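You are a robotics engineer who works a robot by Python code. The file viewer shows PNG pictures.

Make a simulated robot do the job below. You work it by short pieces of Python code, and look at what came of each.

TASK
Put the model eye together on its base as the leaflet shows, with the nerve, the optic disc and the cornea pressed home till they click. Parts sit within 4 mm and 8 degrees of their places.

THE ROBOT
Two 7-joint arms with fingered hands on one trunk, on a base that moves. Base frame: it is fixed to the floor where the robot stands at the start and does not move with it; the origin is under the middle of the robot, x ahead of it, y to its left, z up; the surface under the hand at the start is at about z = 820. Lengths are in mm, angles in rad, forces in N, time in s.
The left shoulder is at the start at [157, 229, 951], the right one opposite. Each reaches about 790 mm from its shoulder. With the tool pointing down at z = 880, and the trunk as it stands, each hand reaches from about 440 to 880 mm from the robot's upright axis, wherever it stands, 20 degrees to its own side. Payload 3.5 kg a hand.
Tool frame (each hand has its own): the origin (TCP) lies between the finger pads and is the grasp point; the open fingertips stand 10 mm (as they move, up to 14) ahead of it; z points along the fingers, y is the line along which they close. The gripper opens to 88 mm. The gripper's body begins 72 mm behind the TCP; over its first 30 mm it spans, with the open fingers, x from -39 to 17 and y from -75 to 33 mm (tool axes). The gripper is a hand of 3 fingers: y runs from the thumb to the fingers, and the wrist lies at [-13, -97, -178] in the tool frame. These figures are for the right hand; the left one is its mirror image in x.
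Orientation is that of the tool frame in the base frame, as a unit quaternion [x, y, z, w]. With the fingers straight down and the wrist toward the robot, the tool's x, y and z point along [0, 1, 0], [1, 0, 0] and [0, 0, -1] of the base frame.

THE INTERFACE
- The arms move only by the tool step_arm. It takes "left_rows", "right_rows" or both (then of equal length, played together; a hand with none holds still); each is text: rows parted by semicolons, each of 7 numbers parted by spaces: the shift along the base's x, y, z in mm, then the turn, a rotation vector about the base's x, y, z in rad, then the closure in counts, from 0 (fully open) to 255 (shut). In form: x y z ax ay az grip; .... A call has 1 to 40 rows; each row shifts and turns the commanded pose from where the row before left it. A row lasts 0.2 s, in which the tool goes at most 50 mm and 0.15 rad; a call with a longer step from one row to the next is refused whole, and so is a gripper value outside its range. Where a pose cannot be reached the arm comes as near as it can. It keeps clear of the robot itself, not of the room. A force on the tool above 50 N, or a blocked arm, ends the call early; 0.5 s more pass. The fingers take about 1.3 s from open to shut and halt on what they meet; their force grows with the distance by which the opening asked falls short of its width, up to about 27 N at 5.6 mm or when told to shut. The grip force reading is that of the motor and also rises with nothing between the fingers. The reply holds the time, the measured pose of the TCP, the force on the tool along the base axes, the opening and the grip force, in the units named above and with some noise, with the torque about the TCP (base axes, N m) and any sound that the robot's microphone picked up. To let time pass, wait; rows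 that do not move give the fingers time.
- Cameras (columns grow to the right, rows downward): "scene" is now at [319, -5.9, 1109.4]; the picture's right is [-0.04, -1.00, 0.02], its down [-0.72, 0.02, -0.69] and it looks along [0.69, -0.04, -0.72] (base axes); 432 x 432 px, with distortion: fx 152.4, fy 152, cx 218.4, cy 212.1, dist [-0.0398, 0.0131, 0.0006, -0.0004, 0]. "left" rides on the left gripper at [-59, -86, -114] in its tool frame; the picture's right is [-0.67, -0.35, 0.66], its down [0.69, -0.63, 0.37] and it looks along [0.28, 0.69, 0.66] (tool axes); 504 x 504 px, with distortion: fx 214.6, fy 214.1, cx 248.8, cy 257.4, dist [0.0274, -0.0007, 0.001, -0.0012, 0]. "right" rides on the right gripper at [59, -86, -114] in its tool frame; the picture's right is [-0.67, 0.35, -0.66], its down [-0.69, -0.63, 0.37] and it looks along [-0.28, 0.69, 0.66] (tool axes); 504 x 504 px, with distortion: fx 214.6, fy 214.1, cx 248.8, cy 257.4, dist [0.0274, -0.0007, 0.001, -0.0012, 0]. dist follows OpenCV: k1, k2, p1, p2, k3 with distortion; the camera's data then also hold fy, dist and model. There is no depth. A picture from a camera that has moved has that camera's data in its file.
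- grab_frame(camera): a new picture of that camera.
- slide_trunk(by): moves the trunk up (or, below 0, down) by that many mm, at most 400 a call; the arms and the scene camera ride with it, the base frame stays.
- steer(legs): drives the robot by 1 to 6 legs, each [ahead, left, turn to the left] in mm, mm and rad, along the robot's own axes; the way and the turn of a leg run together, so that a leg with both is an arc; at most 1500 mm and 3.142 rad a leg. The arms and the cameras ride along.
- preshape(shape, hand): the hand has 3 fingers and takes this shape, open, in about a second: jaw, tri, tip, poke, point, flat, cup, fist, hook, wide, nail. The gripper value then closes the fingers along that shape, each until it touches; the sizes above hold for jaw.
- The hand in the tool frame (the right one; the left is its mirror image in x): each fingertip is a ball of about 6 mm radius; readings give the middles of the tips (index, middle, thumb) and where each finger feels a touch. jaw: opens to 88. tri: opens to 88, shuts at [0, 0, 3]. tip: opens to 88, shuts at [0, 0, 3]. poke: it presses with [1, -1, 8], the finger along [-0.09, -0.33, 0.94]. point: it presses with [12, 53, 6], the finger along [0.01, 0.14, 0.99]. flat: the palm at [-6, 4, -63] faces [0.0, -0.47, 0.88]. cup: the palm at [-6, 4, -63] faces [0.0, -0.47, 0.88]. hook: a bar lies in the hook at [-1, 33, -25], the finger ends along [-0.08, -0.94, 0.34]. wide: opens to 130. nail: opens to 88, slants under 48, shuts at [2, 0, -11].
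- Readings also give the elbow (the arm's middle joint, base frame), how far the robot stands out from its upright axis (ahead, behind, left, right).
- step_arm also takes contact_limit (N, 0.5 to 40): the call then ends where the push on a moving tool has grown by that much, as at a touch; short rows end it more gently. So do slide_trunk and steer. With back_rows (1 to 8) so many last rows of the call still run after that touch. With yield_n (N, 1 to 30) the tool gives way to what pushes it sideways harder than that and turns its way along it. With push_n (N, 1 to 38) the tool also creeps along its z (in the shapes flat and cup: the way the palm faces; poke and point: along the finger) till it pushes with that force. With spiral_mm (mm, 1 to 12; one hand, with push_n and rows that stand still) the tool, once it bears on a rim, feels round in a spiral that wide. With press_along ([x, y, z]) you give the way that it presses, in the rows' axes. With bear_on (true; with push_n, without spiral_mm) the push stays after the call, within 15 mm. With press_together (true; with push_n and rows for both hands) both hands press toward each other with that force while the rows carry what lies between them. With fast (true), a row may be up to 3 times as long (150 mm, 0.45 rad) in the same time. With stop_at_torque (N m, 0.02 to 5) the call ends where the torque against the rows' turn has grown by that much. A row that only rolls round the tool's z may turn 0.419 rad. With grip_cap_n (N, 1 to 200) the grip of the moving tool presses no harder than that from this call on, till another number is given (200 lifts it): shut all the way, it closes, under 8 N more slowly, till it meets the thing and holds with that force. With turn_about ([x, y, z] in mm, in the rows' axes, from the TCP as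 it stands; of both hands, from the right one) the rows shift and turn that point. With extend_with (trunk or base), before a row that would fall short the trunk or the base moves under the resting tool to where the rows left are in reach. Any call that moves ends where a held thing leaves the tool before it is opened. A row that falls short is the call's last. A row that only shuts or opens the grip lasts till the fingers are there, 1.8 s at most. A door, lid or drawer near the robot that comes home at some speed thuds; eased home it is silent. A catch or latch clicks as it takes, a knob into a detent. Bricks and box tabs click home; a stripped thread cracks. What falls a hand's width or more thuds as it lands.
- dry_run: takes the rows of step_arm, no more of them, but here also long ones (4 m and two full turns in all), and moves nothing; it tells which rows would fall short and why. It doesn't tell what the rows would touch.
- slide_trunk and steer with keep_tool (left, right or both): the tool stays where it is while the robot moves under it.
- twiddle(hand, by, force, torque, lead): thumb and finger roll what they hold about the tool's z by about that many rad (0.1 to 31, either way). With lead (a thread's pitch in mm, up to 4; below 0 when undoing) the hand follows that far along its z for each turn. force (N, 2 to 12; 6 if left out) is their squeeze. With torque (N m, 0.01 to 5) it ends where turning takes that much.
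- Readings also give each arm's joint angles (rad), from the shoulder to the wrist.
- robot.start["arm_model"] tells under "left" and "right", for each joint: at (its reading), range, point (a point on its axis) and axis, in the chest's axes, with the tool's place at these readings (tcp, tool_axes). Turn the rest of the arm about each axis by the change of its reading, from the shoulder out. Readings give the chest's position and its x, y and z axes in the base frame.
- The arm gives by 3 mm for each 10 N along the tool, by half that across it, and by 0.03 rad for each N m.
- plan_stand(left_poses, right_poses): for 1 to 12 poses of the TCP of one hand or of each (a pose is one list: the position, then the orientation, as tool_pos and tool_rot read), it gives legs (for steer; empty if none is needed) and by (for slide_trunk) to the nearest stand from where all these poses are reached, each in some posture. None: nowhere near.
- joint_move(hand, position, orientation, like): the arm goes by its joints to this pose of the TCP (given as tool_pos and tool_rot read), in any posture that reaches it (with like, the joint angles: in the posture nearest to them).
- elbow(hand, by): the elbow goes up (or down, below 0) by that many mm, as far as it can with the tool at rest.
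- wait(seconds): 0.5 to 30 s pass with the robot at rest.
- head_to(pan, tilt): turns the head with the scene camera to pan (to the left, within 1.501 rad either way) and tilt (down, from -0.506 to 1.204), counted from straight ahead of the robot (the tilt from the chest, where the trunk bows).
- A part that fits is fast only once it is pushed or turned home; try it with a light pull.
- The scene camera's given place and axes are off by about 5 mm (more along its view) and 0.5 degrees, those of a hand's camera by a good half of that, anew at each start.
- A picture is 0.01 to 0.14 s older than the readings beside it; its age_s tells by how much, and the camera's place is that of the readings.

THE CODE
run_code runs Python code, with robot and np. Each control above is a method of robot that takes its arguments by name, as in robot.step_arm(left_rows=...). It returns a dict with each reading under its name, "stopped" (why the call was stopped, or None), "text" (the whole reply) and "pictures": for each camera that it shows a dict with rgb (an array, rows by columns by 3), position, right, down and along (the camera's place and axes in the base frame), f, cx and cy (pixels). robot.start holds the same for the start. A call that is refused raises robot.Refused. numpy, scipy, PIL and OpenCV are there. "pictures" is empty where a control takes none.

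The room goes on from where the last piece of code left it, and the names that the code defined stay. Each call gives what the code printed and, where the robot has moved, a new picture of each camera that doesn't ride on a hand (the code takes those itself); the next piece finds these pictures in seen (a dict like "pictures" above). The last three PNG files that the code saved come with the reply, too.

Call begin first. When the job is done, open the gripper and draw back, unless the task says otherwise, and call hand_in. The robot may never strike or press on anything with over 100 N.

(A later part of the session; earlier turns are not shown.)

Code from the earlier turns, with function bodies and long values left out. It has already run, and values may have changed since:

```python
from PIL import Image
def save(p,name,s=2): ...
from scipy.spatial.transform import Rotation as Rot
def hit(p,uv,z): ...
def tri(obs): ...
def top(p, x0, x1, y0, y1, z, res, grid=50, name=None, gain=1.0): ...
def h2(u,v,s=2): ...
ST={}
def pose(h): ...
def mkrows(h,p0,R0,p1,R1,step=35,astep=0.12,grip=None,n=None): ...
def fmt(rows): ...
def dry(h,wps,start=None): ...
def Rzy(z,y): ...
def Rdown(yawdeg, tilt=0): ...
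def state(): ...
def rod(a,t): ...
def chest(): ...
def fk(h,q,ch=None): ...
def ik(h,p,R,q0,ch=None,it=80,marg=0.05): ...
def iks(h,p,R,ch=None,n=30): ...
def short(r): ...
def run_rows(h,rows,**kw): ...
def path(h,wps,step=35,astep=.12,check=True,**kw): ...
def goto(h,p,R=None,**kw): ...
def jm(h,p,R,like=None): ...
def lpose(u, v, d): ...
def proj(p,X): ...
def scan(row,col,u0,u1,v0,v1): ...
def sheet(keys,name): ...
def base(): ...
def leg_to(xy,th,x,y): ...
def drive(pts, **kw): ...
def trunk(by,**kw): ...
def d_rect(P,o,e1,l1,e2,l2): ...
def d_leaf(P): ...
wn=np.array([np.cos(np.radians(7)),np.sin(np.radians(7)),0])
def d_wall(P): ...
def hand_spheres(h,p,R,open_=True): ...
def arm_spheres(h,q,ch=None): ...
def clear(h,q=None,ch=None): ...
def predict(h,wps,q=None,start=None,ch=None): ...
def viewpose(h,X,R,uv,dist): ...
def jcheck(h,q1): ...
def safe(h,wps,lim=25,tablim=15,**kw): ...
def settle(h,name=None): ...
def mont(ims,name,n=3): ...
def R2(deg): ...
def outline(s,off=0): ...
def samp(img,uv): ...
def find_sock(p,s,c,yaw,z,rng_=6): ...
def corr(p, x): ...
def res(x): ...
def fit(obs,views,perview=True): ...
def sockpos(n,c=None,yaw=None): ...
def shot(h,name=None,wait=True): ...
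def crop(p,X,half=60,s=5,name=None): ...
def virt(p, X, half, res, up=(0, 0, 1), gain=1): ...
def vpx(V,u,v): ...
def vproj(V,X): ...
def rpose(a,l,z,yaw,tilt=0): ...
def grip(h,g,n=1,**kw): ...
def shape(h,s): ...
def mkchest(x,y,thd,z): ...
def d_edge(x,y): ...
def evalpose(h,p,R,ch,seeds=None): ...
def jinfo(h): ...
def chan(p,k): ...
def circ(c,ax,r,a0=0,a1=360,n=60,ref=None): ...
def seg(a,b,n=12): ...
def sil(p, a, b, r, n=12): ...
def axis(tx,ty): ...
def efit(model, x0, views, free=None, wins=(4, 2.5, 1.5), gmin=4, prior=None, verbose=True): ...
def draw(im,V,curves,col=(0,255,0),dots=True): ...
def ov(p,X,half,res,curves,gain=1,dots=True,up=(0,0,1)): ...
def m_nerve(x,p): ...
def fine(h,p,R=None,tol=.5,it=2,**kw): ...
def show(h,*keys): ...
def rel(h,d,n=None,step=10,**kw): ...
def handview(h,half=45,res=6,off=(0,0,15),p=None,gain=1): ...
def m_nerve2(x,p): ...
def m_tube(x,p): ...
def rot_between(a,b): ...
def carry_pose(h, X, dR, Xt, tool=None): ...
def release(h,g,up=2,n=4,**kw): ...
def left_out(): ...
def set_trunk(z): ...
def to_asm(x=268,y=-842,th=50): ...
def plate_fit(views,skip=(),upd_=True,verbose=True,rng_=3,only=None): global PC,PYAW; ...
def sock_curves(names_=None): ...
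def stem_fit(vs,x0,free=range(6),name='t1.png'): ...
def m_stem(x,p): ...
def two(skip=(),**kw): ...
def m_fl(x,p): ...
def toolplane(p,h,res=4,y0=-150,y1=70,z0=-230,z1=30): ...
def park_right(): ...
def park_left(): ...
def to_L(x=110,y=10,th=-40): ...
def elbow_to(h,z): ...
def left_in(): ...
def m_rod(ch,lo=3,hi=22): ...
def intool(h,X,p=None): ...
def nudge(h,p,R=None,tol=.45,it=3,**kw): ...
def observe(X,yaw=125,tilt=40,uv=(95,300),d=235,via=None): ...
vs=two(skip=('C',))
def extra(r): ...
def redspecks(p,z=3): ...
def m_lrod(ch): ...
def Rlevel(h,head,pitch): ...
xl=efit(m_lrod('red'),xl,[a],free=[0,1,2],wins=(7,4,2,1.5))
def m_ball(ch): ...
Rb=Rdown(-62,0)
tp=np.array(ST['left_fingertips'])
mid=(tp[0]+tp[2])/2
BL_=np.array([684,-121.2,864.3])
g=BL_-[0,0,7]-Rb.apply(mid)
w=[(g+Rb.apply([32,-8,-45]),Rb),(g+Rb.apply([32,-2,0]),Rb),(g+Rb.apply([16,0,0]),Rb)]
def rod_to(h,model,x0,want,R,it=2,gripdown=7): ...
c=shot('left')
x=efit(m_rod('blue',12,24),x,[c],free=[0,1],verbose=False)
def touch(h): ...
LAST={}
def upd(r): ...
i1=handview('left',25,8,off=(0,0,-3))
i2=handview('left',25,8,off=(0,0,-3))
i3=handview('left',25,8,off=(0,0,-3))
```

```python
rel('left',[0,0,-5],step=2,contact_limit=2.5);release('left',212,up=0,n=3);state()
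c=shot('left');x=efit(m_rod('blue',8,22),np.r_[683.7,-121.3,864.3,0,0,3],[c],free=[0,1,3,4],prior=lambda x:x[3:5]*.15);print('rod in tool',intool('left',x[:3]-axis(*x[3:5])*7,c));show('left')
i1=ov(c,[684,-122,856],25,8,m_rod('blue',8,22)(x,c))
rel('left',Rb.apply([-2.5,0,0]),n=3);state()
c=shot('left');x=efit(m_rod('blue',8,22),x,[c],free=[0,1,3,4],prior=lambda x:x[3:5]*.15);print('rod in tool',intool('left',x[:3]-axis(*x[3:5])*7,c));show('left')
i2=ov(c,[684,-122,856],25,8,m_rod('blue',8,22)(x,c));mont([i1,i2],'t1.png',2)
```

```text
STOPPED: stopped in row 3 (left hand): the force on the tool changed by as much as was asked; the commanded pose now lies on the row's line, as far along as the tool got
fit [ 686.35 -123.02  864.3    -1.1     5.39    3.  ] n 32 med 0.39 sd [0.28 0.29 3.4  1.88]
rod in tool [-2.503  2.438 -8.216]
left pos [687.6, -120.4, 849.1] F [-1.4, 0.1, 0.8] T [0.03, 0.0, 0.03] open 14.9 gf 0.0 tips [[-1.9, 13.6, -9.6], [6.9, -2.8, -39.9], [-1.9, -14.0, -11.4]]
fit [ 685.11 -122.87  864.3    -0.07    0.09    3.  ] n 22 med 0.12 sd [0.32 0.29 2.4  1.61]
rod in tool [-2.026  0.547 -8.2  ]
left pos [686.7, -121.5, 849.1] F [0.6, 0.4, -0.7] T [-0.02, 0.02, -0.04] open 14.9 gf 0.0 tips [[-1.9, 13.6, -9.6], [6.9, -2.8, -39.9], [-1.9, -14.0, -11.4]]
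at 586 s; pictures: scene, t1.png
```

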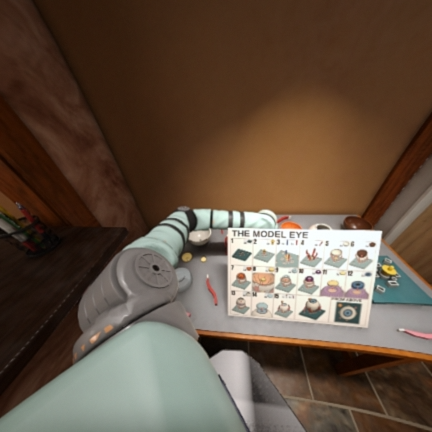

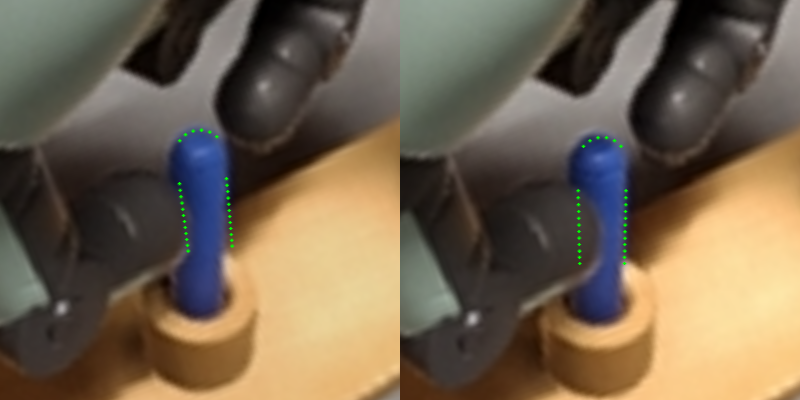

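```python
rel('left',[0,0,-3],n=3);state()
def m_rod2(ch,lo,hi,side):
    f=m_rod(ch,lo,hi)
    def m(x,p):
        L=f(x,p); t=x[:3];ax=axis(x[3],x[4])
        return [L[side],L[2]]+[(s,ch,1) for s in sil(p,t-ax*5,t-ax*2.5,x[5],4)]
    return m
c=shot('left');x=efit(m_rod2('blue',5,22,0),np.r_[x[:3],0,0,3],[c],free=[0,1]);print('rod in tool',intool('left',x[:3]-[0,0,7],c));show('left')
i0=ov(c,x[:3]-[0,0,10],25,8,m_rod2('blue',5,22,0)(x,c))
grip('left',255,n=3,grip_cap_n=6);touch('left');i1=handview('left',25,8,off=(0,0,-3))
rel('left',[0,0,5],step=2);state();touch('left')
upd(robot.wait(seconds=10));touch('left');i3=handview('left',25,8,off=(0,0,-3))
mont([i0,i1,i3],'t1.png',3)
```

```text
fit [ 683.92 -120.09  864.3     0.      0.      3.  ] n 26 med 0.15 sd [0.21 0.13]
rod in tool [ -1.885  -2.935 -12.8  ]
left pos [686.9, -121.9, 844.5] F [-0.4, -0.2, 0.0] T [0.0, 0.0, 0.01] open 14.9 gf 0.0 tips [[-1.9, 13.6, -9.6], [6.9, -2.8, -39.9], [-1.9, -14.0, -11.4]]
   open 3.6 gf 6.4 F [-0.2, 0.6, -0.9] tips [[-3.1, 6.6, -11.3], [8.2, -3.3, -44.9], [-1.9, -9.6, -11.8]] touch [[-2.6, 2.2, -11.1], None, [-1.8, -5.2, -12.0]]
   open 3.4 gf 5.7 F [-0.4, 0.1, 0.9] tips [[-3.1, 6.6, -11.3], [7.3, -2.5, -49.2], [-1.5, -8.6, -12.3]] touch [[-2.6, 1.6, -9.0], None, [-2.0, -5.0, -12.1]]
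   open 2.9 gf 6.8 F [-0.1, -0.4, 0.3] tips [[-3.7, 6.1, -9.3], [7.3, -2.5, -49.2], [-1.5, -8.6, -12.3]] touch [[-3.2, 1.4, -10.0], None, [-1.9, -4.6, -10.9]]
at 602 s; pictures: scene, t1.png
```

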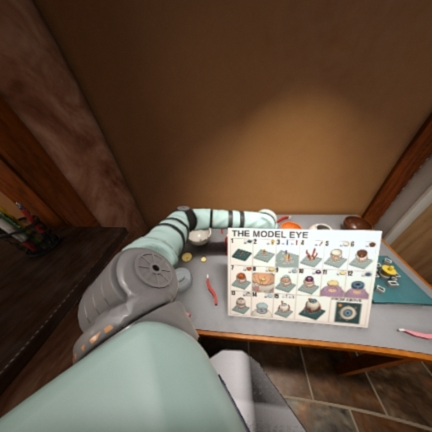

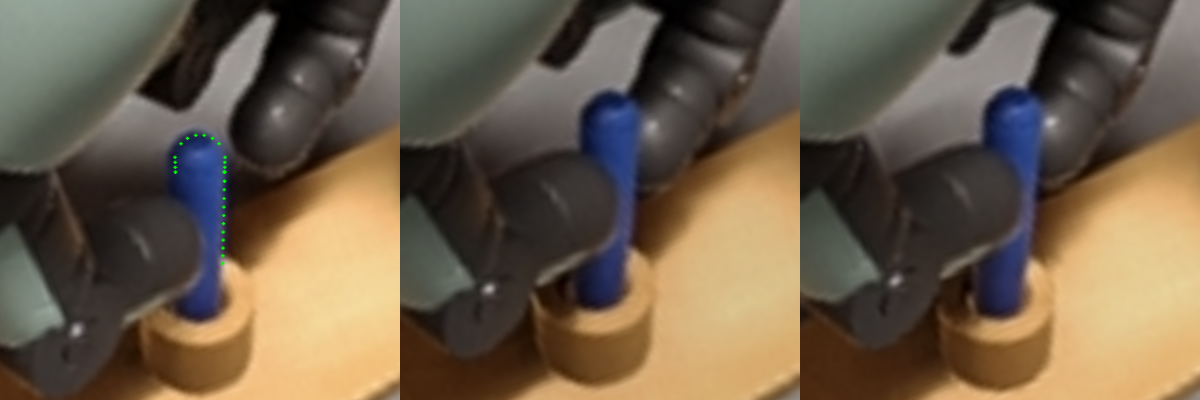

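```python
rel('left',[0,0,10],step=2);state();touch('left')
rel('left',Rb.apply([22,-30,-2]),step=5);state();touch('left');i1=handview('left',25,8,off=(0,0,-3))
p0,R0=pose('left')
for k in range(3):
    path('left',[(p0+[0,60,0],Rot.from_euler('z',-12,degrees=True)*R0),(p0,R0)],check=False,step=20);state();touch('left')
i2=handview('left',25,8,off=(0,0,-3))
upd(robot.wait(seconds=25));touch('left');i3=handview('left',25,8,off=(0,0,-3))
mont([i1,i2,i3],'t1.png',3)
```

```text
open 2.2 gf 6.2 F [0.5, -0.6, -0.4] tips [[-3.7, 6.1, -9.3], [7.3, -2.5, -49.2], [-1.5, -8.6, -12.3]] touch [[-2.9, 2.4, -9.9], None, [-2.1, -5.7, -9.9]]
   open 2.2 gf 6.4 F [0.2, 0.5, 0.5] tips [[-3.7, 6.1, -9.3], [7.3, -2.5, -49.2], [-1.5, -8.6, -12.3]] touch [[-2.1, 1.7, -9.7], None, [-1.9, -4.7, -10.2]]
   open 2.3 gf 6.2 F [0.6, -0.2, -0.4] tips [[-3.7, 6.1, -9.3], [7.3, -2.5, -49.2], [-1.5, -8.6, -12.3]] touch [[-3.2, 1.8, -9.5], None, [-2.6, -5.0, -11.2]]
   open 1.9 gf 6.0 F [0.2, -0.1, 1.1] tips [[-3.7, 4.9, -10.3], [7.3, -2.5, -49.2], [-1.5, -8.6, -12.3]] touch [[-2.8, 2.3, -9.8], None, [-2.3, -4.6, -11.3]]
   open 1.9 gf 5.8 F [0.1, 0.0, 0.5] tips [[-3.7, 4.9, -10.3], [7.3, -2.5, -49.2], [-0.8, -11.0, -13.0]] touch [[-2.7, 1.9, -10.0], None, [-1.9, -4.9, -11.2]]
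   open 1.8 gf 6.2 F [0.2, -0.1, -1.2] tips [[-4.7, 5.0, -8.9], [7.3, -2.5, -49.2], [-1.7, -8.5, -11.9]] touch [[-3.8, 2.6, -10.5], None, [-2.8, -4.7, -11.4]]
at 640 s; pictures: scene, t1.png
```

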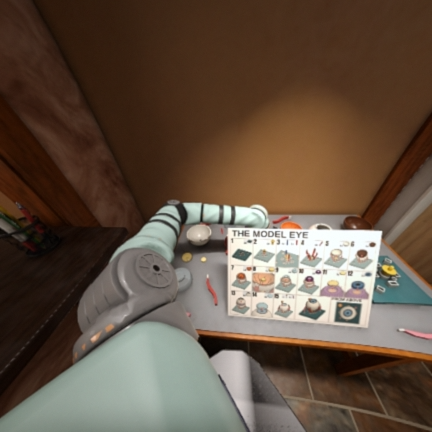

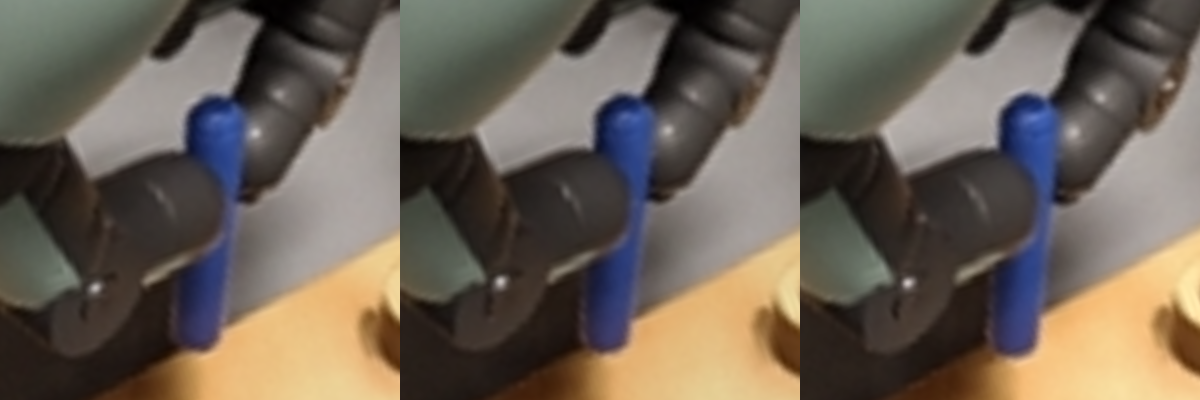

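```python
def held(h,need=(0,2)):
    state();t=LAST.get(h+'_touch');touch(h)
    if t is None or any(t[i] is None for i in need): raise RuntimeError('hold lost?')
safe('left',[([705,-40,930],Rdown(-72,0)),([705,60,1010],Rdown(-70,0)),([700,100,1110],Rdown(-60,0)),([660,60,1220],Rdown(-50,0))],step=25);held('left');jinfo('left')
drive([('m',70,-100),('m',100,-640)]);held('left');jinfo('left');jinfo('right')
```

```text
open 1.8 gf 6.0 F [0.2, -0.2, 0.1] tips [[-4.7, 5.0, -8.9], [7.3, -2.5, -49.2], [-2.5, -9.3, -12.2]] touch [[-3.8, 2.0, -9.4], None, [-2.4, -4.4, -11.5]]
left pos [659.3, 58.6, 1221.9] q [0.62, 1.953, -0.073, 1.909, 2.323, -1.447, 0.71] elb [471.0, 379.9, 1309.7] {'leaf': 148, 'wall': 242, 'tab': 310, 'counter': 171}
base [103.4, -639.8, -0.673] stopped None out [462.0, 265.0, 589.0, 576.0]
   open 1.8 gf 6.7 F [-1.0, -1.1, 0.4] tips [[-4.7, 5.0, -8.9], [7.3, -2.5, -49.2], [-2.5, -9.3, -12.2]] touch [[-3.9, 1.9, -10.0], None, [-2.9, -5.6, -11.7]]
left pos [668.9, -604.4, 1221.2] q [0.621, 1.96, -0.08, 1.911, 2.325, -1.436, 0.705] elb [480.3, -282.7, 1312.1] {'leaf': 188, 'wall': 243, 'tab': 310, 'counter': 689}
right pos [314.0, -1067.7, 1234.9] q [1.246, 1.559, -0.487, 2.129, 2.129, -1.302, 0.698] elb [-79.1, -1145.3, 1261.3] {'leaf': 707, 'wall': 633, 'tab': 319, 'counter': 1170}
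at 650 s; pictures: scene
```

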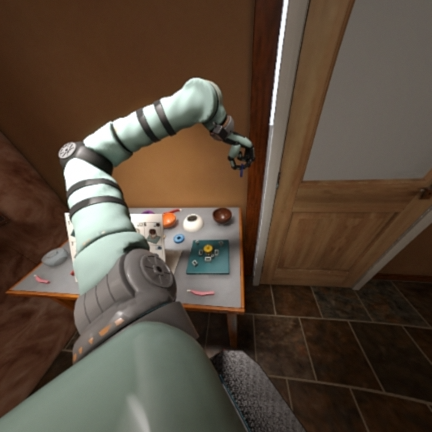

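```python
safe('left',[([600,-520,1190],Rdown(-25,0))],step=25)
drive([('m',170,-800),('t',10),('m',268,-842),('t',50)],keep_tool='left');held('left');jinfo('left');jinfo('right')
```

```text
base [266.2, -840.7, 0.869] stopped None out [503.0, 261.0, 311.0, 578.0]
   open 1.7 gf 6.4 F [0.3, 0.6, 0.0] tips [[-4.7, 5.0, -8.9], [7.3, -2.5, -49.2], [-2.5, -9.3, -12.2]] touch [[-3.7, 1.9, -10.6], None, [-2.7, -4.4, -10.9]]
left pos [600.0, -516.9, 1188.7] q [1.47, 0.363, -0.449, 1.559, 2.046, -2.119, 0.712] elb [313.0, -409.4, 1168.2] {'leaf': 187, 'wall': 360, 'tab': 291, 'counter': 763}
right pos [698.6, -642.9, 1234.4] q [1.243, 1.562, -0.485, 2.135, 2.128, -1.299, 0.7] elb [764.8, -1039.7, 1261.2] {'leaf': 311, 'wall': 176, 'tab': 318, 'counter': 1053}
at 672 s; pictures: scene
```

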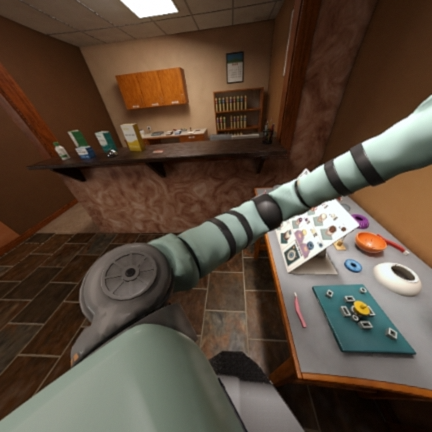

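```python
set_trunk(1120);upd(robot.head_to(pan=0,tilt=.7))
sp=sockpos('blue');RL=Rdown(-27,0)
w=[([620,-480,1000],Rdown(-20,0)),(np.r_[sp[:2],905]+RL.apply([3,1.5,0]),RL)];print(predict('left',w),predict('left',w+[(np.r_[sp[:2],865],RL)])[0])
safe('left',w[:1],step=25);jinfo('left')
observe([sp[0],sp[1],868],yaw=130,via=[740,-620,1080],d=245)
safe('left',w[1:],step=15,lim=15);jinfo('left');held('left')
vs=two(skip=('C',))
mont([ov(p,[sp[0],sp[1],885],55,5,sock_curves()) for p in vs],'t1.png',2)
```

```text
chest [282.9, -822.6, 1119.6] pitch 10.1 [-197.0, 257.0] None
({'leaf': 12, 'wall': 308, 'tab': 98, 'counter': 698, 'err': 0.0}, array([ 1.331,  0.522, -0.902,  1.419,  1.787, -1.365,  0.062])) {'leaf': 6, 'wall': 308, 'tab': 58, 'counter': 698, 'err': 0.0}
left pos [618.2, -477.4, 1002.0] q [1.508, 0.658, -0.922, 1.676, 1.85, -1.45, 0.483] elb [265.2, -352.1, 1098.6] {'leaf': 81, 'wall': 333, 'tab': 195, 'counter': 695}
right pos [728.3, -449.1, 977.9] q [0.984, 0.675, -0.337, 1.318, 2.363, -1.34, -0.696] elb [750.4, -847.8, 978.6] {'leaf': 143, 'wall': 45, 'tab': 98, 'counter': 868}
Traceback (most recent call last):
  File "code86", line 7, in <module>
    safe('left',w[1:],step=15,lim=15);jinfo('left');held('left')
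    ~~~~^^^^^^^^^^^^^^^^^^^^^^^^^^^^^
  File "code21", line 5, in safe
    if min(w['leaf'],w['wall'],w['counter'])<lim or w['tab']<tablim: raise RuntimeError('clearance '+str(w))
                                                                     ^^^^^^^^^^^^^^^^^^^^^^^^^^^^^^^^^^^^^^^
RuntimeError: clearance {'leaf': 12, 'wall': 308, 'tab': 98, 'counter': 698, 'err': 0.0}
at 681 s; pictures: scene
```

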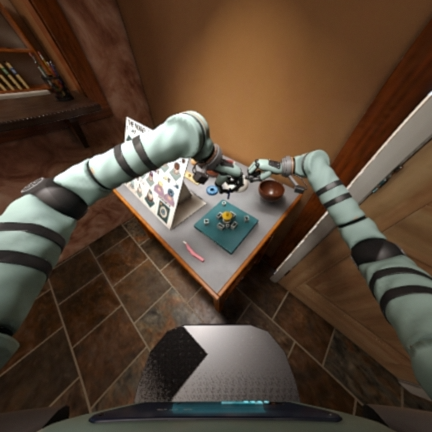

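```python
RL=Rdown(-15,0)
safe('left',[(np.r_[sp[:2],905]+RL.apply([3,1.5,0]),RL)],step=15,lim=15);jinfo('left');held('left')
vs=two(skip=('C',))
mont([ov(p,[sp[0],sp[1],895],55,5,sock_curves()) for p in vs],'t1.png',2)
```

```text
left pos [641.3, -447.2, 903.8] q [1.346, 0.574, -0.965, 1.541, 1.62, -1.292, 0.365] elb [267.8, -363.4, 1039.8] {'leaf': 34, 'wall': 304, 'tab': 99, 'counter': 705}
   open 1.7 gf 5.8 F [0.2, 0.9, 0.3] tips [[-4.7, 5.0, -8.9], [7.3, -2.5, -49.2], [-2.5, -9.3, -12.2]] touch [[-4.3, 1.3, -10.6], None, [-3.5, -4.9, -11.2]]
plate [ 623.39 -469.5    10.39] n [6, 5] med res 0.16 bad [(1, 'blue'), (1, 'red')]
at 684 s; pictures: scene, t1.png
```

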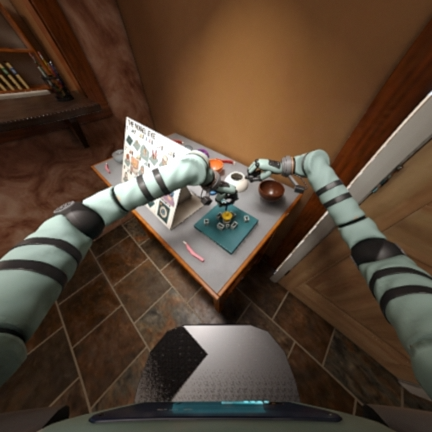

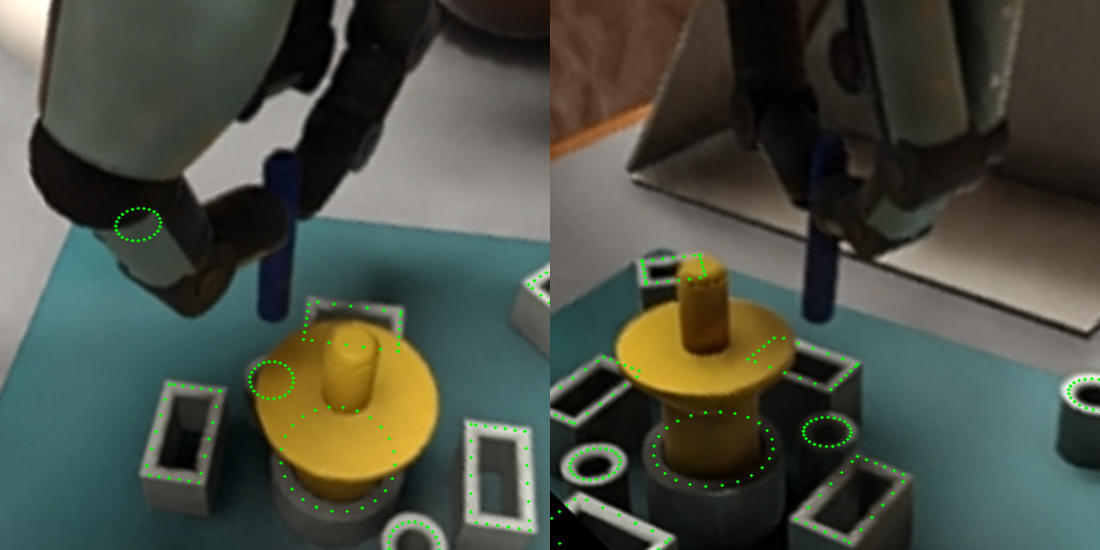

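```python
Vs=[virt(p,[sp[0],sp[1],895],55,5)[1] for p in vs]
tb,_=tri([vpx(Vs[0],272,308),vpx(Vs[1],818-550,310)]);tt,_2=tri([vpx(Vs[0],281,165),vpx(Vs[1],829-550,147)]);print(tb,_,tt,_2,np.linalg.norm(tt-tb),np.degrees(np.arctan((tt-tb)[:2]/(tt-tb)[2])))
def m_rodb(ch,lo=2,hi=15,topcap=True,bottom=True):
    def m(x,p):
        b=x[:3];ax=axis(x[3],x[4]);v=p['position']-b;v/=np.linalg.norm(v);up=ax-v*(ax@v)
        L=[(s,ch,1) for s in sil(p,b+ax*lo,b+ax*hi,3.05,10)]
        if bottom: L+=[(circ(b+ax*2.5,v,3.05,-50,50,6,-up),ch,1)]
        if topcap: L+=[(circ(b+ax*(x[5]-2.5),v,3.05,-70,70,8,up),ch,1)]+[(s,ch,1) for s in sil(p,b+ax*(x[5]-5.5),b+ax*(x[5]-3),3.05,3)]
        return L
    return m
d=tt-tb
xr=efit(m_rodb('pur'),np.r_[tb-[0,0,2.5],np.degrees(np.arctan(d[:2]/d[2])),40.5],vs,gmin=1.5,wins=(2.5,1.5))
mont([ov(p,xr[:3]+[0,0,15],30,8,m_rodb('pur')(xr,p),gain=2) for p in vs],'t1.png',2);print(intool('left',xr[:3]))
```

```text
[ 635.892 -449.894  886.029] [array([ 0., -0.]), array([0., 0.])] [ 639.297 -450.437  923.292] [array([-0.,  0.]), array([-0., -0.])] 37.42149409567538 [ 5.22  -0.835]
fit [ 635.78 -449.72  884.34    5.05   -1.76   40.79] n 80 med 0.2 sd [0.14 0.14 0.19 0.35 0.27 0.26]
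[-4.067 -4.781 19.641]
at 684 s; pictures: t1.png
```

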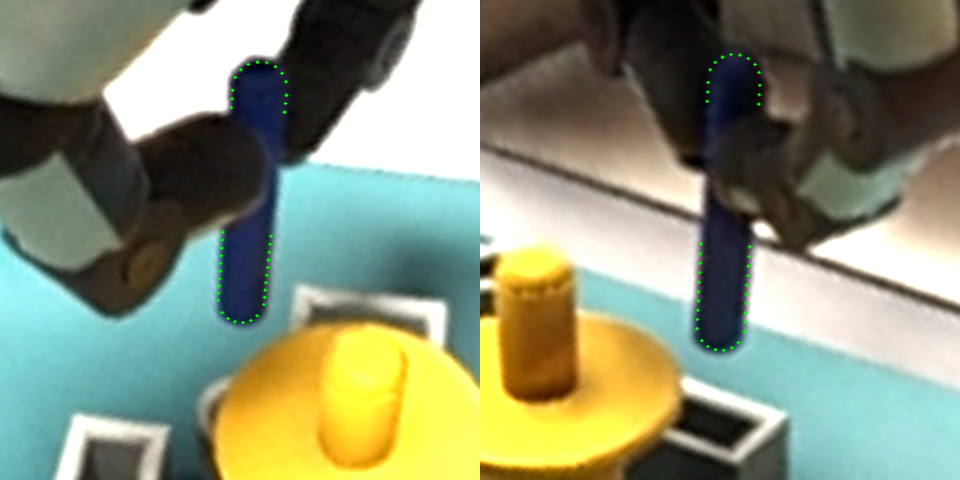

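```python
def yawrot(d): return Rot.from_euler('z',d,degrees=True)
dY=yawrot(-7);dR=rot_between(dY.apply(axis(*xr[3:5])),axis(3,-.5))*dY
sp=sockpos('blue');p1,R1=carry_pose('left',xr[:3],dR,[sp[0],sp[1],872]);print(predict('left',[(p1,R1)])[0])
goto('left',p1,R1,step=4,astep=.03,contact_limit=3);jinfo('left')
vs=two(skip=('C','blue','red'))
xr=efit(m_rodb('pur'),[sp[0],sp[1],872,3,-.5,40.8],vs,free=range(5),gmin=1.5,wins=(3,2,1.5));print(xr[:3]-sockpos('blue'))
mont([ov(p,xr[:3]+[0,0,8],35,7.5,m_rodb('pur')(xr,p)+sock_curves(['blue']),gain=2) for p in vs],'t1.png',2)
```

```text
{'leaf': 10, 'wall': 303, 'tab': 86, 'counter': 711, 'err': 0.0}
left pos [642.2, -445.9, 892.3] q [1.295, 0.557, -0.927, 1.484, 1.7, -1.255, 0.141] elb [263.5, -367.0, 1028.5] {'leaf': 14, 'wall': 306, 'tab': 87, 'counter': 709}
plate [ 623.68 -469.55   10.52] n [6, 3] med res 0.09 bad [(0, 'gl')]
fit [ 637.72 -449.3   871.57    3.18   -0.15   40.8 ] n 80 med 0.21 sd [0.17 0.11 0.14 0.38 0.25]
[-0.062 -0.275 16.1  ]
at 685 s; pictures: scene, t1.png
```

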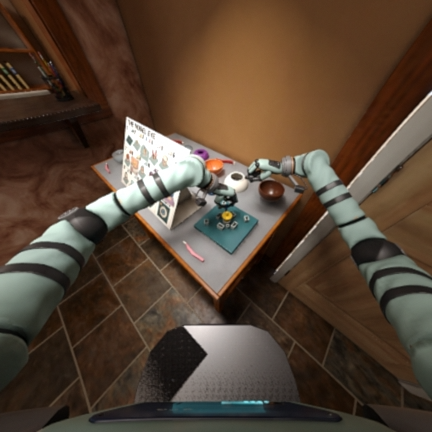

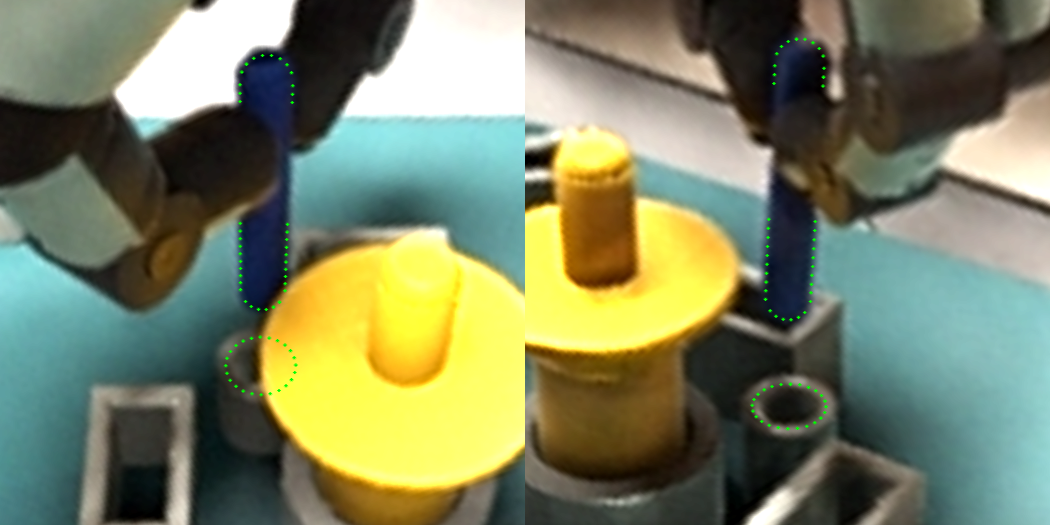

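```python
rel('left',[0,.2,-12.5],step=3,contact_limit=2.5);jinfo('left')
vs=two(skip=('C','blue','red'))
xr=efit(m_rodb('pur'),[sp[0],sp[1],859,3,-.2,40.8],vs,free=range(5),gmin=1.5,wins=(3,2,1.5));print(xr[:3]-sockpos('blue'))
mont([ov(p,xr[:3]+[0,0,10],30,8,m_rodb('pur')(xr,p)+sock_curves(['blue']),gain=2) for p in vs],'t1.png',2)
save(vs[1],'right.png',1)
```

```text
left pos [642.1, -446.9, 880.2] q [1.272, 0.548, -0.932, 1.478, 1.676, -1.236, 0.126] elb [262.4, -369.5, 1019.1] {'leaf': 11, 'wall': 307, 'tab': 74, 'counter': 711}
plate [ 623.93 -469.5    10.54] n [5, 3] med res 0.11 bad []
fit [ 637.16 -449.53  859.22    3.39   -0.87   40.8 ] n 70 med 0.26 sd [0.22 0.15 0.15 0.45 0.3 ]
[-0.858 -0.564  3.749]
at 687 s; pictures: scene, t1.png, right.png
```

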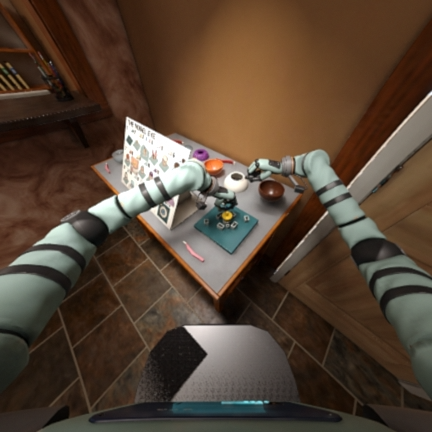

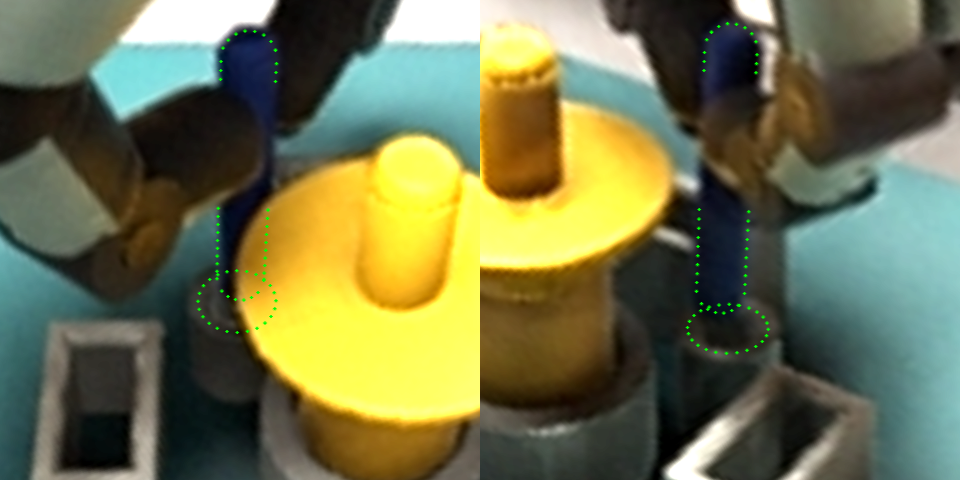

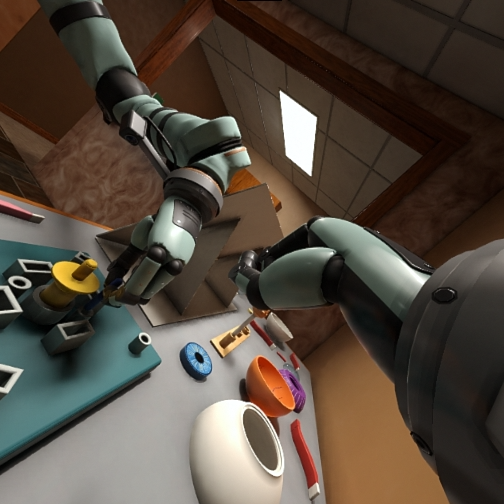

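```python
rel('left',[.8,.6,-1.5],n=2)
vs=two(skip=('C','blue','red'),verbose=False)
xr=efit(m_rodb('pur'),xr+[.8,.6,-1.5,0,0,0],vs,free=range(5),gmin=1.5,wins=(2,1.5));e_=sockpos('blue')-xr[:3];print(-e_)
rel('left',np.r_[.6*e_[:2],-1.5],n=2,contact_limit=2)
rel('left',[0,0,-4],step=1,contact_limit=2);state();touch('left');print(ST['left_tool_pos'],ST['left_mean force'])
vs=two(skip=('C','blue','red'),verbose=False)
xr2=efit(m_rodb('pur',8,18,bottom=False),xr+[0,0,-5.5,0,0,0],vs,free=range(5),gmin=1.5,wins=(3,2,1.5));print(xr2[:3]-sockpos('blue'))
mont([ov(p,xr[:3]+[0,0,10],30,8,sock_curves(['blue']),gain=2.5) for p in vs],'t1.png',2)
```

```text
fit [ 637.47 -449.21  857.78    3.44   -0.49   40.8 ] n 69 med 0.22 sd [0.19 0.13 0.16 0.47 0.28]
[0.198 0.162 2.305]
   open 1.7 gf 5.7 F [-1.0, -0.2, 0.2] tips [[-4.7, 5.0, -8.9], [7.3, -2.5, -49.2], [-2.5, -9.3, -12.2]] touch [[-3.9, 1.5, -10.0], None, [-3.1, -5.2, -10.7]]
[641.9, -446.2, 871.7] [0.18, -0.31, -0.04]
fit [ 636.87 -449.04  851.85    3.61   -1.39   40.8 ] n 54 med 0.2 sd [0.28 0.2  0.15 0.57 0.38]
[-0.384  0.479 -3.617]
at 691 s; pictures: scene, t1.png
```

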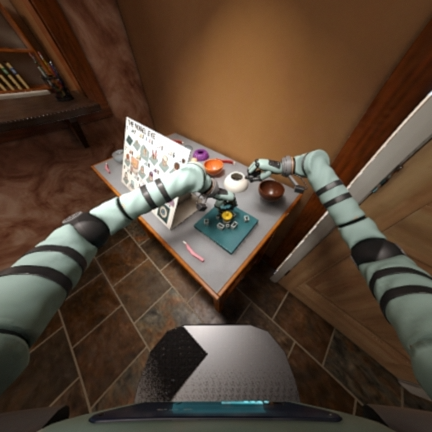

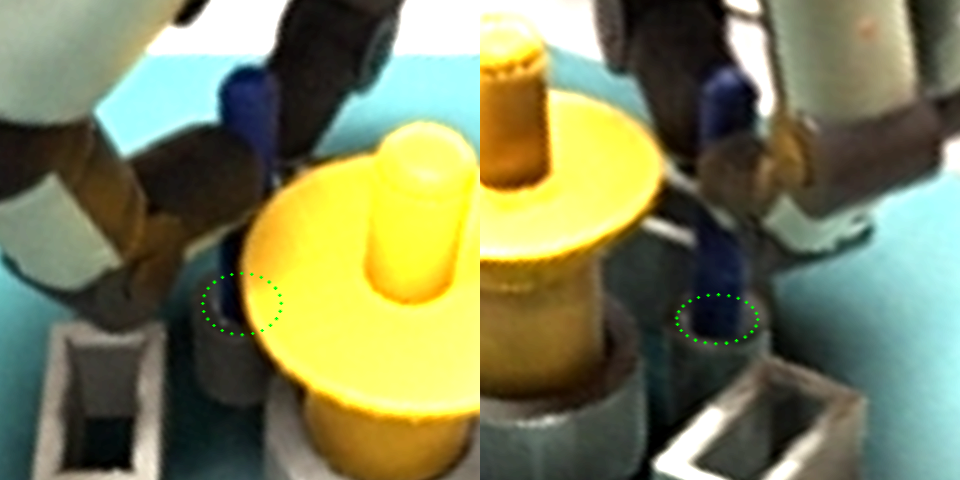

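```python
rel('left',[-.5,0,-9],step=1,contact_limit=2);state();touch('left');print(ST['left_tool_pos'],ST['left_mean force']);jinfo('left')
release('left',222,up=0,n=3);touch('left')
rel('left',[0,0,35],step=4,contact_limit=3)
vs=two(skip=('C',),verbose=False);sp=sockpos('blue')
xr2=efit(m_rodb('pur',20,34,bottom=False),[sp[0],sp[1],839.5,0,0,40.8],vs[1:],free=[2,3],gmin=1.5,wins=(4,2,1.5))
mont([ov(p,sp+[0,0,10],30,8,sock_curves(['blue'])+m_rodb('pur',20,34,bottom=False)(xr2,p),gain=1.8) for p in vs],'t1.png',2)
```

```text
open 1.7 gf 5.9 F [-0.1, -0.3, 0.8] tips [[-4.7, 5.0, -8.9], [7.3, -2.5, -49.2], [-2.5, -9.3, -12.2]] touch [[-4.4, 1.9, -9.8], None, [-3.3, -5.5, -10.8]]
[641.7, -444.4, 861.9] [-0.44, 0.33, 0.15]
left pos [641.7, -444.4, 861.9] q [1.246, 0.534, -0.937, 1.459, 1.653, -1.211, 0.096] elb [264.0, -370.7, 1012.8] {'leaf': 8, 'wall': 306, 'tab': 59, 'counter': 715}
   open 12.0 gf 0.1 F [-0.2, -0.3, 0.5] tips [[-2.4, 12.9, -10.5], [6.7, -3.0, -39.6], [-1.5, -11.6, -10.9]] touch None
fit [ 637.16 -449.36  839.13   -0.69    0.     40.8 ] n 34 med 0.3 sd [0.21 0.29]
at 698 s; pictures: scene, t1.png
```

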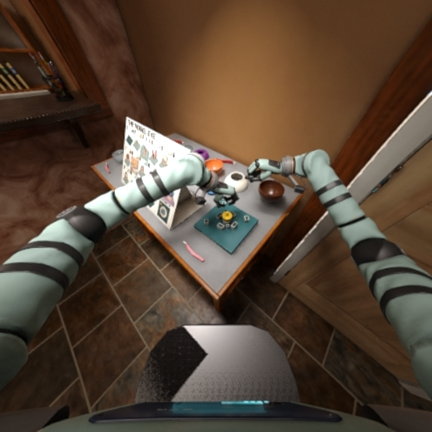

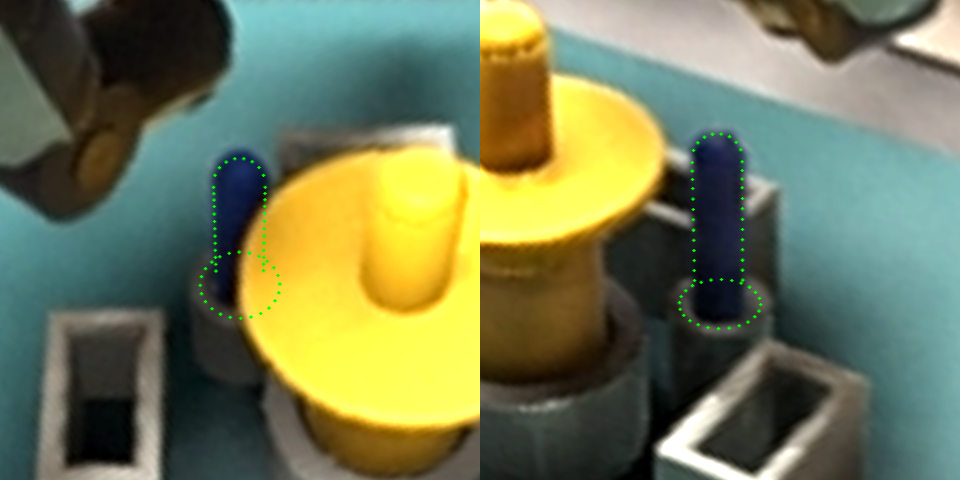

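```python
safe('left',[([625,-475,990],Rdown(-10,0))],lim=5);safe('left',[([520,-520,1130],Rdown(10,5))]);park_left()
safe('right',[([740,-620,1080],Rdown(115,30))]);park_right()
tl=np.array([-wn[1],wn[0],0]);T0=np.array([438,-649,820.])
def d_table(P): return d_rect(P,T0,wn,600,tl,1007)
def armtab(h,q,ch=None):
    p,R,pts,_=fk(h,q,ch);t=np.linspace(0,1,8)[:,None]
    A=np.r_[pts[1]+(pts[3]-pts[1])*t,pts[3]+(pts[4]-pts[3])*t[::3],pts[4]+(pts[5]-pts[4])*t]
    return int((d_table(A)-np.r_[np.full(8,55),np.full(3,52),np.full(8,42)]).min())
sp=sockpos('red');out=[]
for st in [(300,-1000,50),(350,-1000,70),(420,-1000,85),(330,-1080,60),(400,-1080,75),(440,-1060,90),(300,-930,60)]:
  for z in (1000,1120):
    ch=mkchest(*st,z)
    for head in (40,52):
        R=Rlevel('left',head,5);p=np.r_[sp[:2],881]-R.apply([-2,-2,-8.5])
        s=[(o[0],armtab('left',o[1],ch),o[1],o[2]) for o in iks('left',p,R,ch,n=12) if o[1][5]<0]
        s=[o for o in s if o[1]>10]
        if s: print(st,z,head,[(round(float(o[0]),2),o[1],o[2].round(1).tolist(),o[3].round().tolist()) for o in s[:1]])
```

```text
(300, -1000, 50) 1000 40 [(0.08, 15, [0.6, -0.3, -0.3, 2.0, -1.0, -1.3, 2.6], [329.0, -780.0, 718.0])]
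(300, -1000, 50) 1000 52 [(0.05, 26, [0.7, -0.3, -0.3, 1.8, -1.1, -1.5, 2.8], [352.0, -771.0, 729.0])]
(300, -1000, 50) 1120 40 [(0.5, 18, [0.9, 0.4, -1.1, 1.6, -0.1, -2.0, -2.5], [262.0, -602.0, 900.0])]
(300, -1000, 50) 1120 52 [(0.36, 29, [1.0, 0.3, -1.2, 1.4, 0.4, -2.5, -2.1], [309.0, -598.0, 932.0])]
(350, -1000, 70) 1000 40 [(0.42, 28, [2.1, 0.3, -1.9, 1.8, 1.4, -2.4, -1.5], [347.0, -547.0, 1053.0])]
(350, -1000, 70) 1000 52 [(0.05, 37, [2.1, 0.2, -1.8, 1.7, 1.8, -2.8, -1.3], [368.0, -560.0, 1033.0])]
(350, -1000, 70) 1120 40 [(0.55, 27, [1.1, 0.2, -1.3, 1.4, 0.0, -1.9, -2.4], [261.0, -631.0, 936.0])]
(350, -1000, 70) 1120 52 [(0.44, 36, [1.2, 0.0, -1.4, 1.2, 0.4, -2.2, -2.2], [305.0, -641.0, 957.0])]
(420, -1000, 85) 1000 40 [(0.53, 28, [1.9, 0.2, -1.6, 1.8, 0.9, -2.3, -2.0], [292.0, -559.0, 971.0])]
(420, -1000, 85) 1000 52 [(0.19, 37, [2.0, 0.1, -1.7, 1.7, 1.4, -2.7, -1.6], [339.0, -577.0, 999.0])]
(420, -1000, 85) 1120 40 [(0.5, 28, [1.4, 0.1, -1.7, 1.4, 0.4, -1.9, -2.1], [286.0, -635.0, 1012.0])]
(420, -1000, 85) 1120 52 [(0.29, 32, [0.9, -0.1, -1.1, 1.3, -0.4, -1.7, -2.7], [296.0, -733.0, 893.0])]
(330, -1080, 60) 1000 40 [(0.6, 28, [2.1, 0.6, -2.0, 1.8, 1.1, -2.2, -1.7], [330.0, -579.0, 1054.0])]
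(330, -1080, 60) 1000 52 [(0.07, 33, [0.8, -0.3, -0.2, 1.6, -1.0, -1.3, 2.8], [363.0, -815.0, 746.0])]
(330, -1080, 60) 1120 40 [(0.34, 28, [1.7, 0.2, -2.2, 1.3, 0.9, -1.8, -1.7], [357.0, -658.0, 1102.0])]
(330, -1080, 60) 1120 52 [(0.52, 37, [1.6, 0.2, -2.0, 1.1, 1.1, -2.0, -1.8], [363.0, -668.0, 1070.0])]
(400, -1080, 75) 1000 40 [(0.73, 28, [1.9, 0.5, -1.7, 1.8, 0.8, -2.1, -2.0], [293.0, -598.0, 1007.0])]
(400, -1080, 75) 1000 52 [(0.53, 37, [2.1, 0.3, -1.8, 1.6, 1.2, -2.3, -1.7], [342.0, -618.0, 1029.0])]
(400, -1080, 75) 1120 40 [(0.6, 28, [1.6, 0.2, -2.0, 1.3, 0.6, -1.8, -2.0], [317.0, -672.0, 1063.0])]
(400, -1080, 75) 1120 52 [(0.53, 37, [1.4, 0.1, -1.7, 1.1, 0.5, -1.9, -2.1], [326.0, -692.0, 1017.0])]
(440, -1060, 90) 1000 40 [(0.06, 23, [0.8, -0.3, -0.6, 1.6, -0.6, -1.1, 2.5], [343.0, -830.0, 743.0])]
(440, -1060, 90) 1000 52 [(0.09, 31, [1.0, -0.3, -0.7, 1.5, -0.6, -1.4, 2.9], [346.0, -799.0, 760.0])]
(440, -1060, 90) 1120 40 [(0.07, 28, [2.0, -0.3, -2.5, 1.2, 0.9, -1.5, -1.6], [398.0, -744.0, 1120.0])]
(440, -1060, 90) 1120 52 [(0.33, 37, [1.3, -0.1, -1.5, 1.0, 0.2, -1.7, -2.4], [315.0, -738.0, 981.0])]
(300, -930, 60) 1000 52 [(0.05, 37, [2.3, 0.1, -2.0, 1.7, 2.2, -2.8, -0.9], [420.0, -549.0, 1080.0])]
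(300, -930, 60) 1120 40 [(0.53, 25, [1.1, 0.1, -1.4, 1.5, 0.3, -2.3, -2.2], [279.0, -561.0, 929.0])]
(300, -930, 60) 1120 52 [(0.18, 37, [1.6, -0.0, -1.9, 1.2, 1.5, -2.7, -1.3], [373.0, -571.0, 1048.0])]
at 706 s; pictures: scene
```

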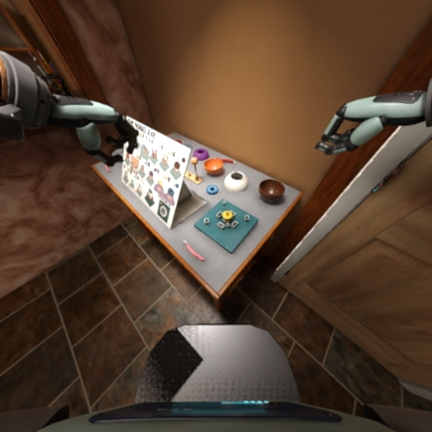

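```python
to_L(115,5);upd(robot.head_to(pan=.9,tilt=.6))
safe('left',[([640,90,1220],Rdown(-50,10))]);safe('left',[([720,130,1060],Rdown(-55,0))]);jinfo('left')
grip('left',208);tp=np.array(ST['left_fingertips']);mid=(tp[0]+tp[2])/2
Rp=Rdown(xl[2]-90,0);safe('left',[([772,168,900],Rp)]);jinfo('left')
a=shot('left');xl=efit(m_lrod('red'),xl,[a],free=[0,1,2],wins=(7,4,2,1.5));i1=ov(a,np.r_[xl[:2],825],40,7,m_lrod('red')(xl,a))
Rp=Rdown(xl[2]-90,0);dl=np.r_[R2(xl[2])@[1,0],0]
g=np.r_[xl[:2],0]-dl*12-Rp.apply([-2.5,mid[1],0])
fine('left',[g[0],g[1],834],Rp);jinfo('left')
a=shot('left');x=efit(m_lrod('red'),xl,[a],free=[0,1,2]);print(intool('left',np.r_[x[:2],823]-dl*20.5))
mont([i1,ov(a,np.r_[xl[:2],825],40,7,m_lrod('red')(x,a))],'t1.png',2)
```

```text
chest [264.6, -841.6, 1191.5] pitch 5.5 [-266.0, 189.0] None
base [92.5, 4.5, -0.664] stopped None out [471.0, 262.0, 551.0, 574.0]
left pos [721.5, 125.0, 1062.3] q [1.196, 2.044, -1.309, 1.88, 2.281, -0.798, -0.094] elb [451.5, 386.9, 1303.6] {'leaf': 113, 'wall': 175, 'tab': 258, 'counter': 174}
left pos [772.1, 169.9, 900.2] q [0.895, 1.703, -1.419, 1.386, 2.883, -0.737, -1.134] elb [518.4, 348.3, 1232.1] {'leaf': 185, 'wall': 114, 'tab': 96, 'counter': 124}
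fit [781.46 168.54  19.62 823.     3.22  20.57] n 44 med 0.1 sd [0.14 0.09 0.45]
left pos [771.9, 164.2, 833.3] q [0.614, 1.52, -1.141, 1.25, 2.791, -0.712, -1.173] elb [524.1, 344.6, 1174.4] {'leaf': 175, 'wall': 114, 'tab': 28, 'counter': 83}
fit [781.72 169.34  18.97 823.     3.22  20.57] n 16 med 0.08 sd [0.16 0.17 0.72]
[-9.487 -1.656 10.2  ]
at 732 s; pictures: scene, t1.png
```

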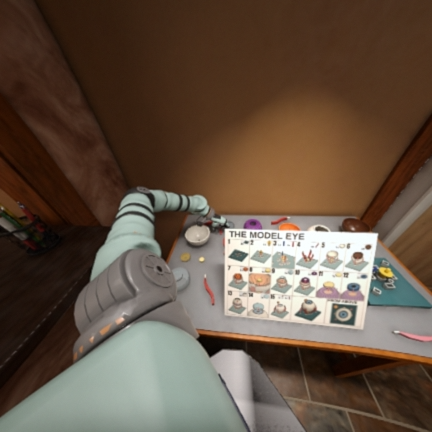

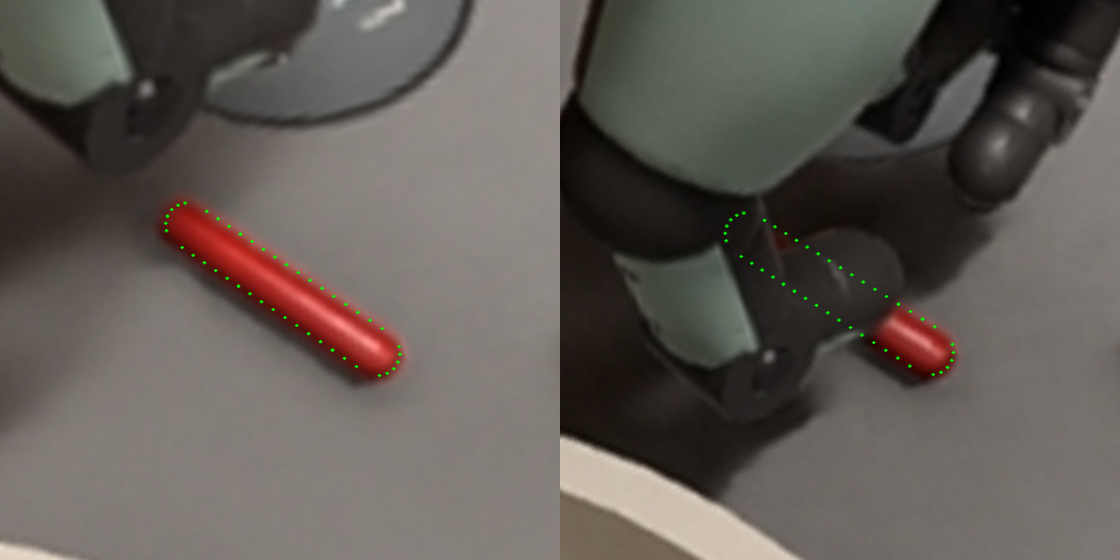

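```python
r=rel('left',Rp.apply([2,-.7,0])+[0,0,-7],step=2)
r=rel('left',[0,0,-16],step=1.5,contact_limit=3);state();show('left');i0=handview('left',30,7,off=(5,0,-8))
r=grip('left',255,n=6,grip_cap_n=5,push_n=3);touch('left');i1=handview('left',30,7,off=(5,0,-8))
r=rel('left',[0,0,16],step=8);state();touch('left')
r=upd(robot.wait(seconds=8));touch('left');i3=handview('left',30,7,off=(5,0,-8))
mont([i0,i1,i3],'t1.png',3)
```

```text
STOPPED: stopped in row 10 (left hand): the force on the tool changed by as much as was asked; the commanded pose now lies on the row's line, as far along as the tool got
left pos [774.2, 166.2, 815.5] F [1.0, 0.1, -0.4] T [0.01, 0.0, 0.02] open 16.5 gf 0.1 tips [[-1.2, 13.8, -10.1], [6.7, -3.0, -39.6], [-1.4, -15.3, -12.7]]
   open 3.4 gf 5.1 F [-0.1, 1.5, 3.9] tips [[-3.3, 6.5, -10.4], [6.6, -3.3, -47.7], [-1.7, -8.7, -12.4]] touch [[-2.3, 4.6, -6.8], None, [-1.9, -6.0, -9.9]]
   open 3.1 gf 5.6 F [0.1, -0.2, 0.6] tips [[-3.3, 6.5, -10.4], [6.6, -3.3, -47.7], [-1.7, -8.7, -12.4]] touch [[-1.8, 2.5, -8.4], None, [-2.4, -4.0, -9.9]]
   open 1.7 gf 5.1 F [0.4, 0.2, -0.8] tips [[-2.8, 6.4, -9.8], [6.7, -1.9, -48.3], [-2.1, -9.1, -10.5]] touch [[-2.7, 1.9, -7.6], None, [-2.8, -3.8, -8.2]]
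at 749 s; pictures: scene, t1.png
```

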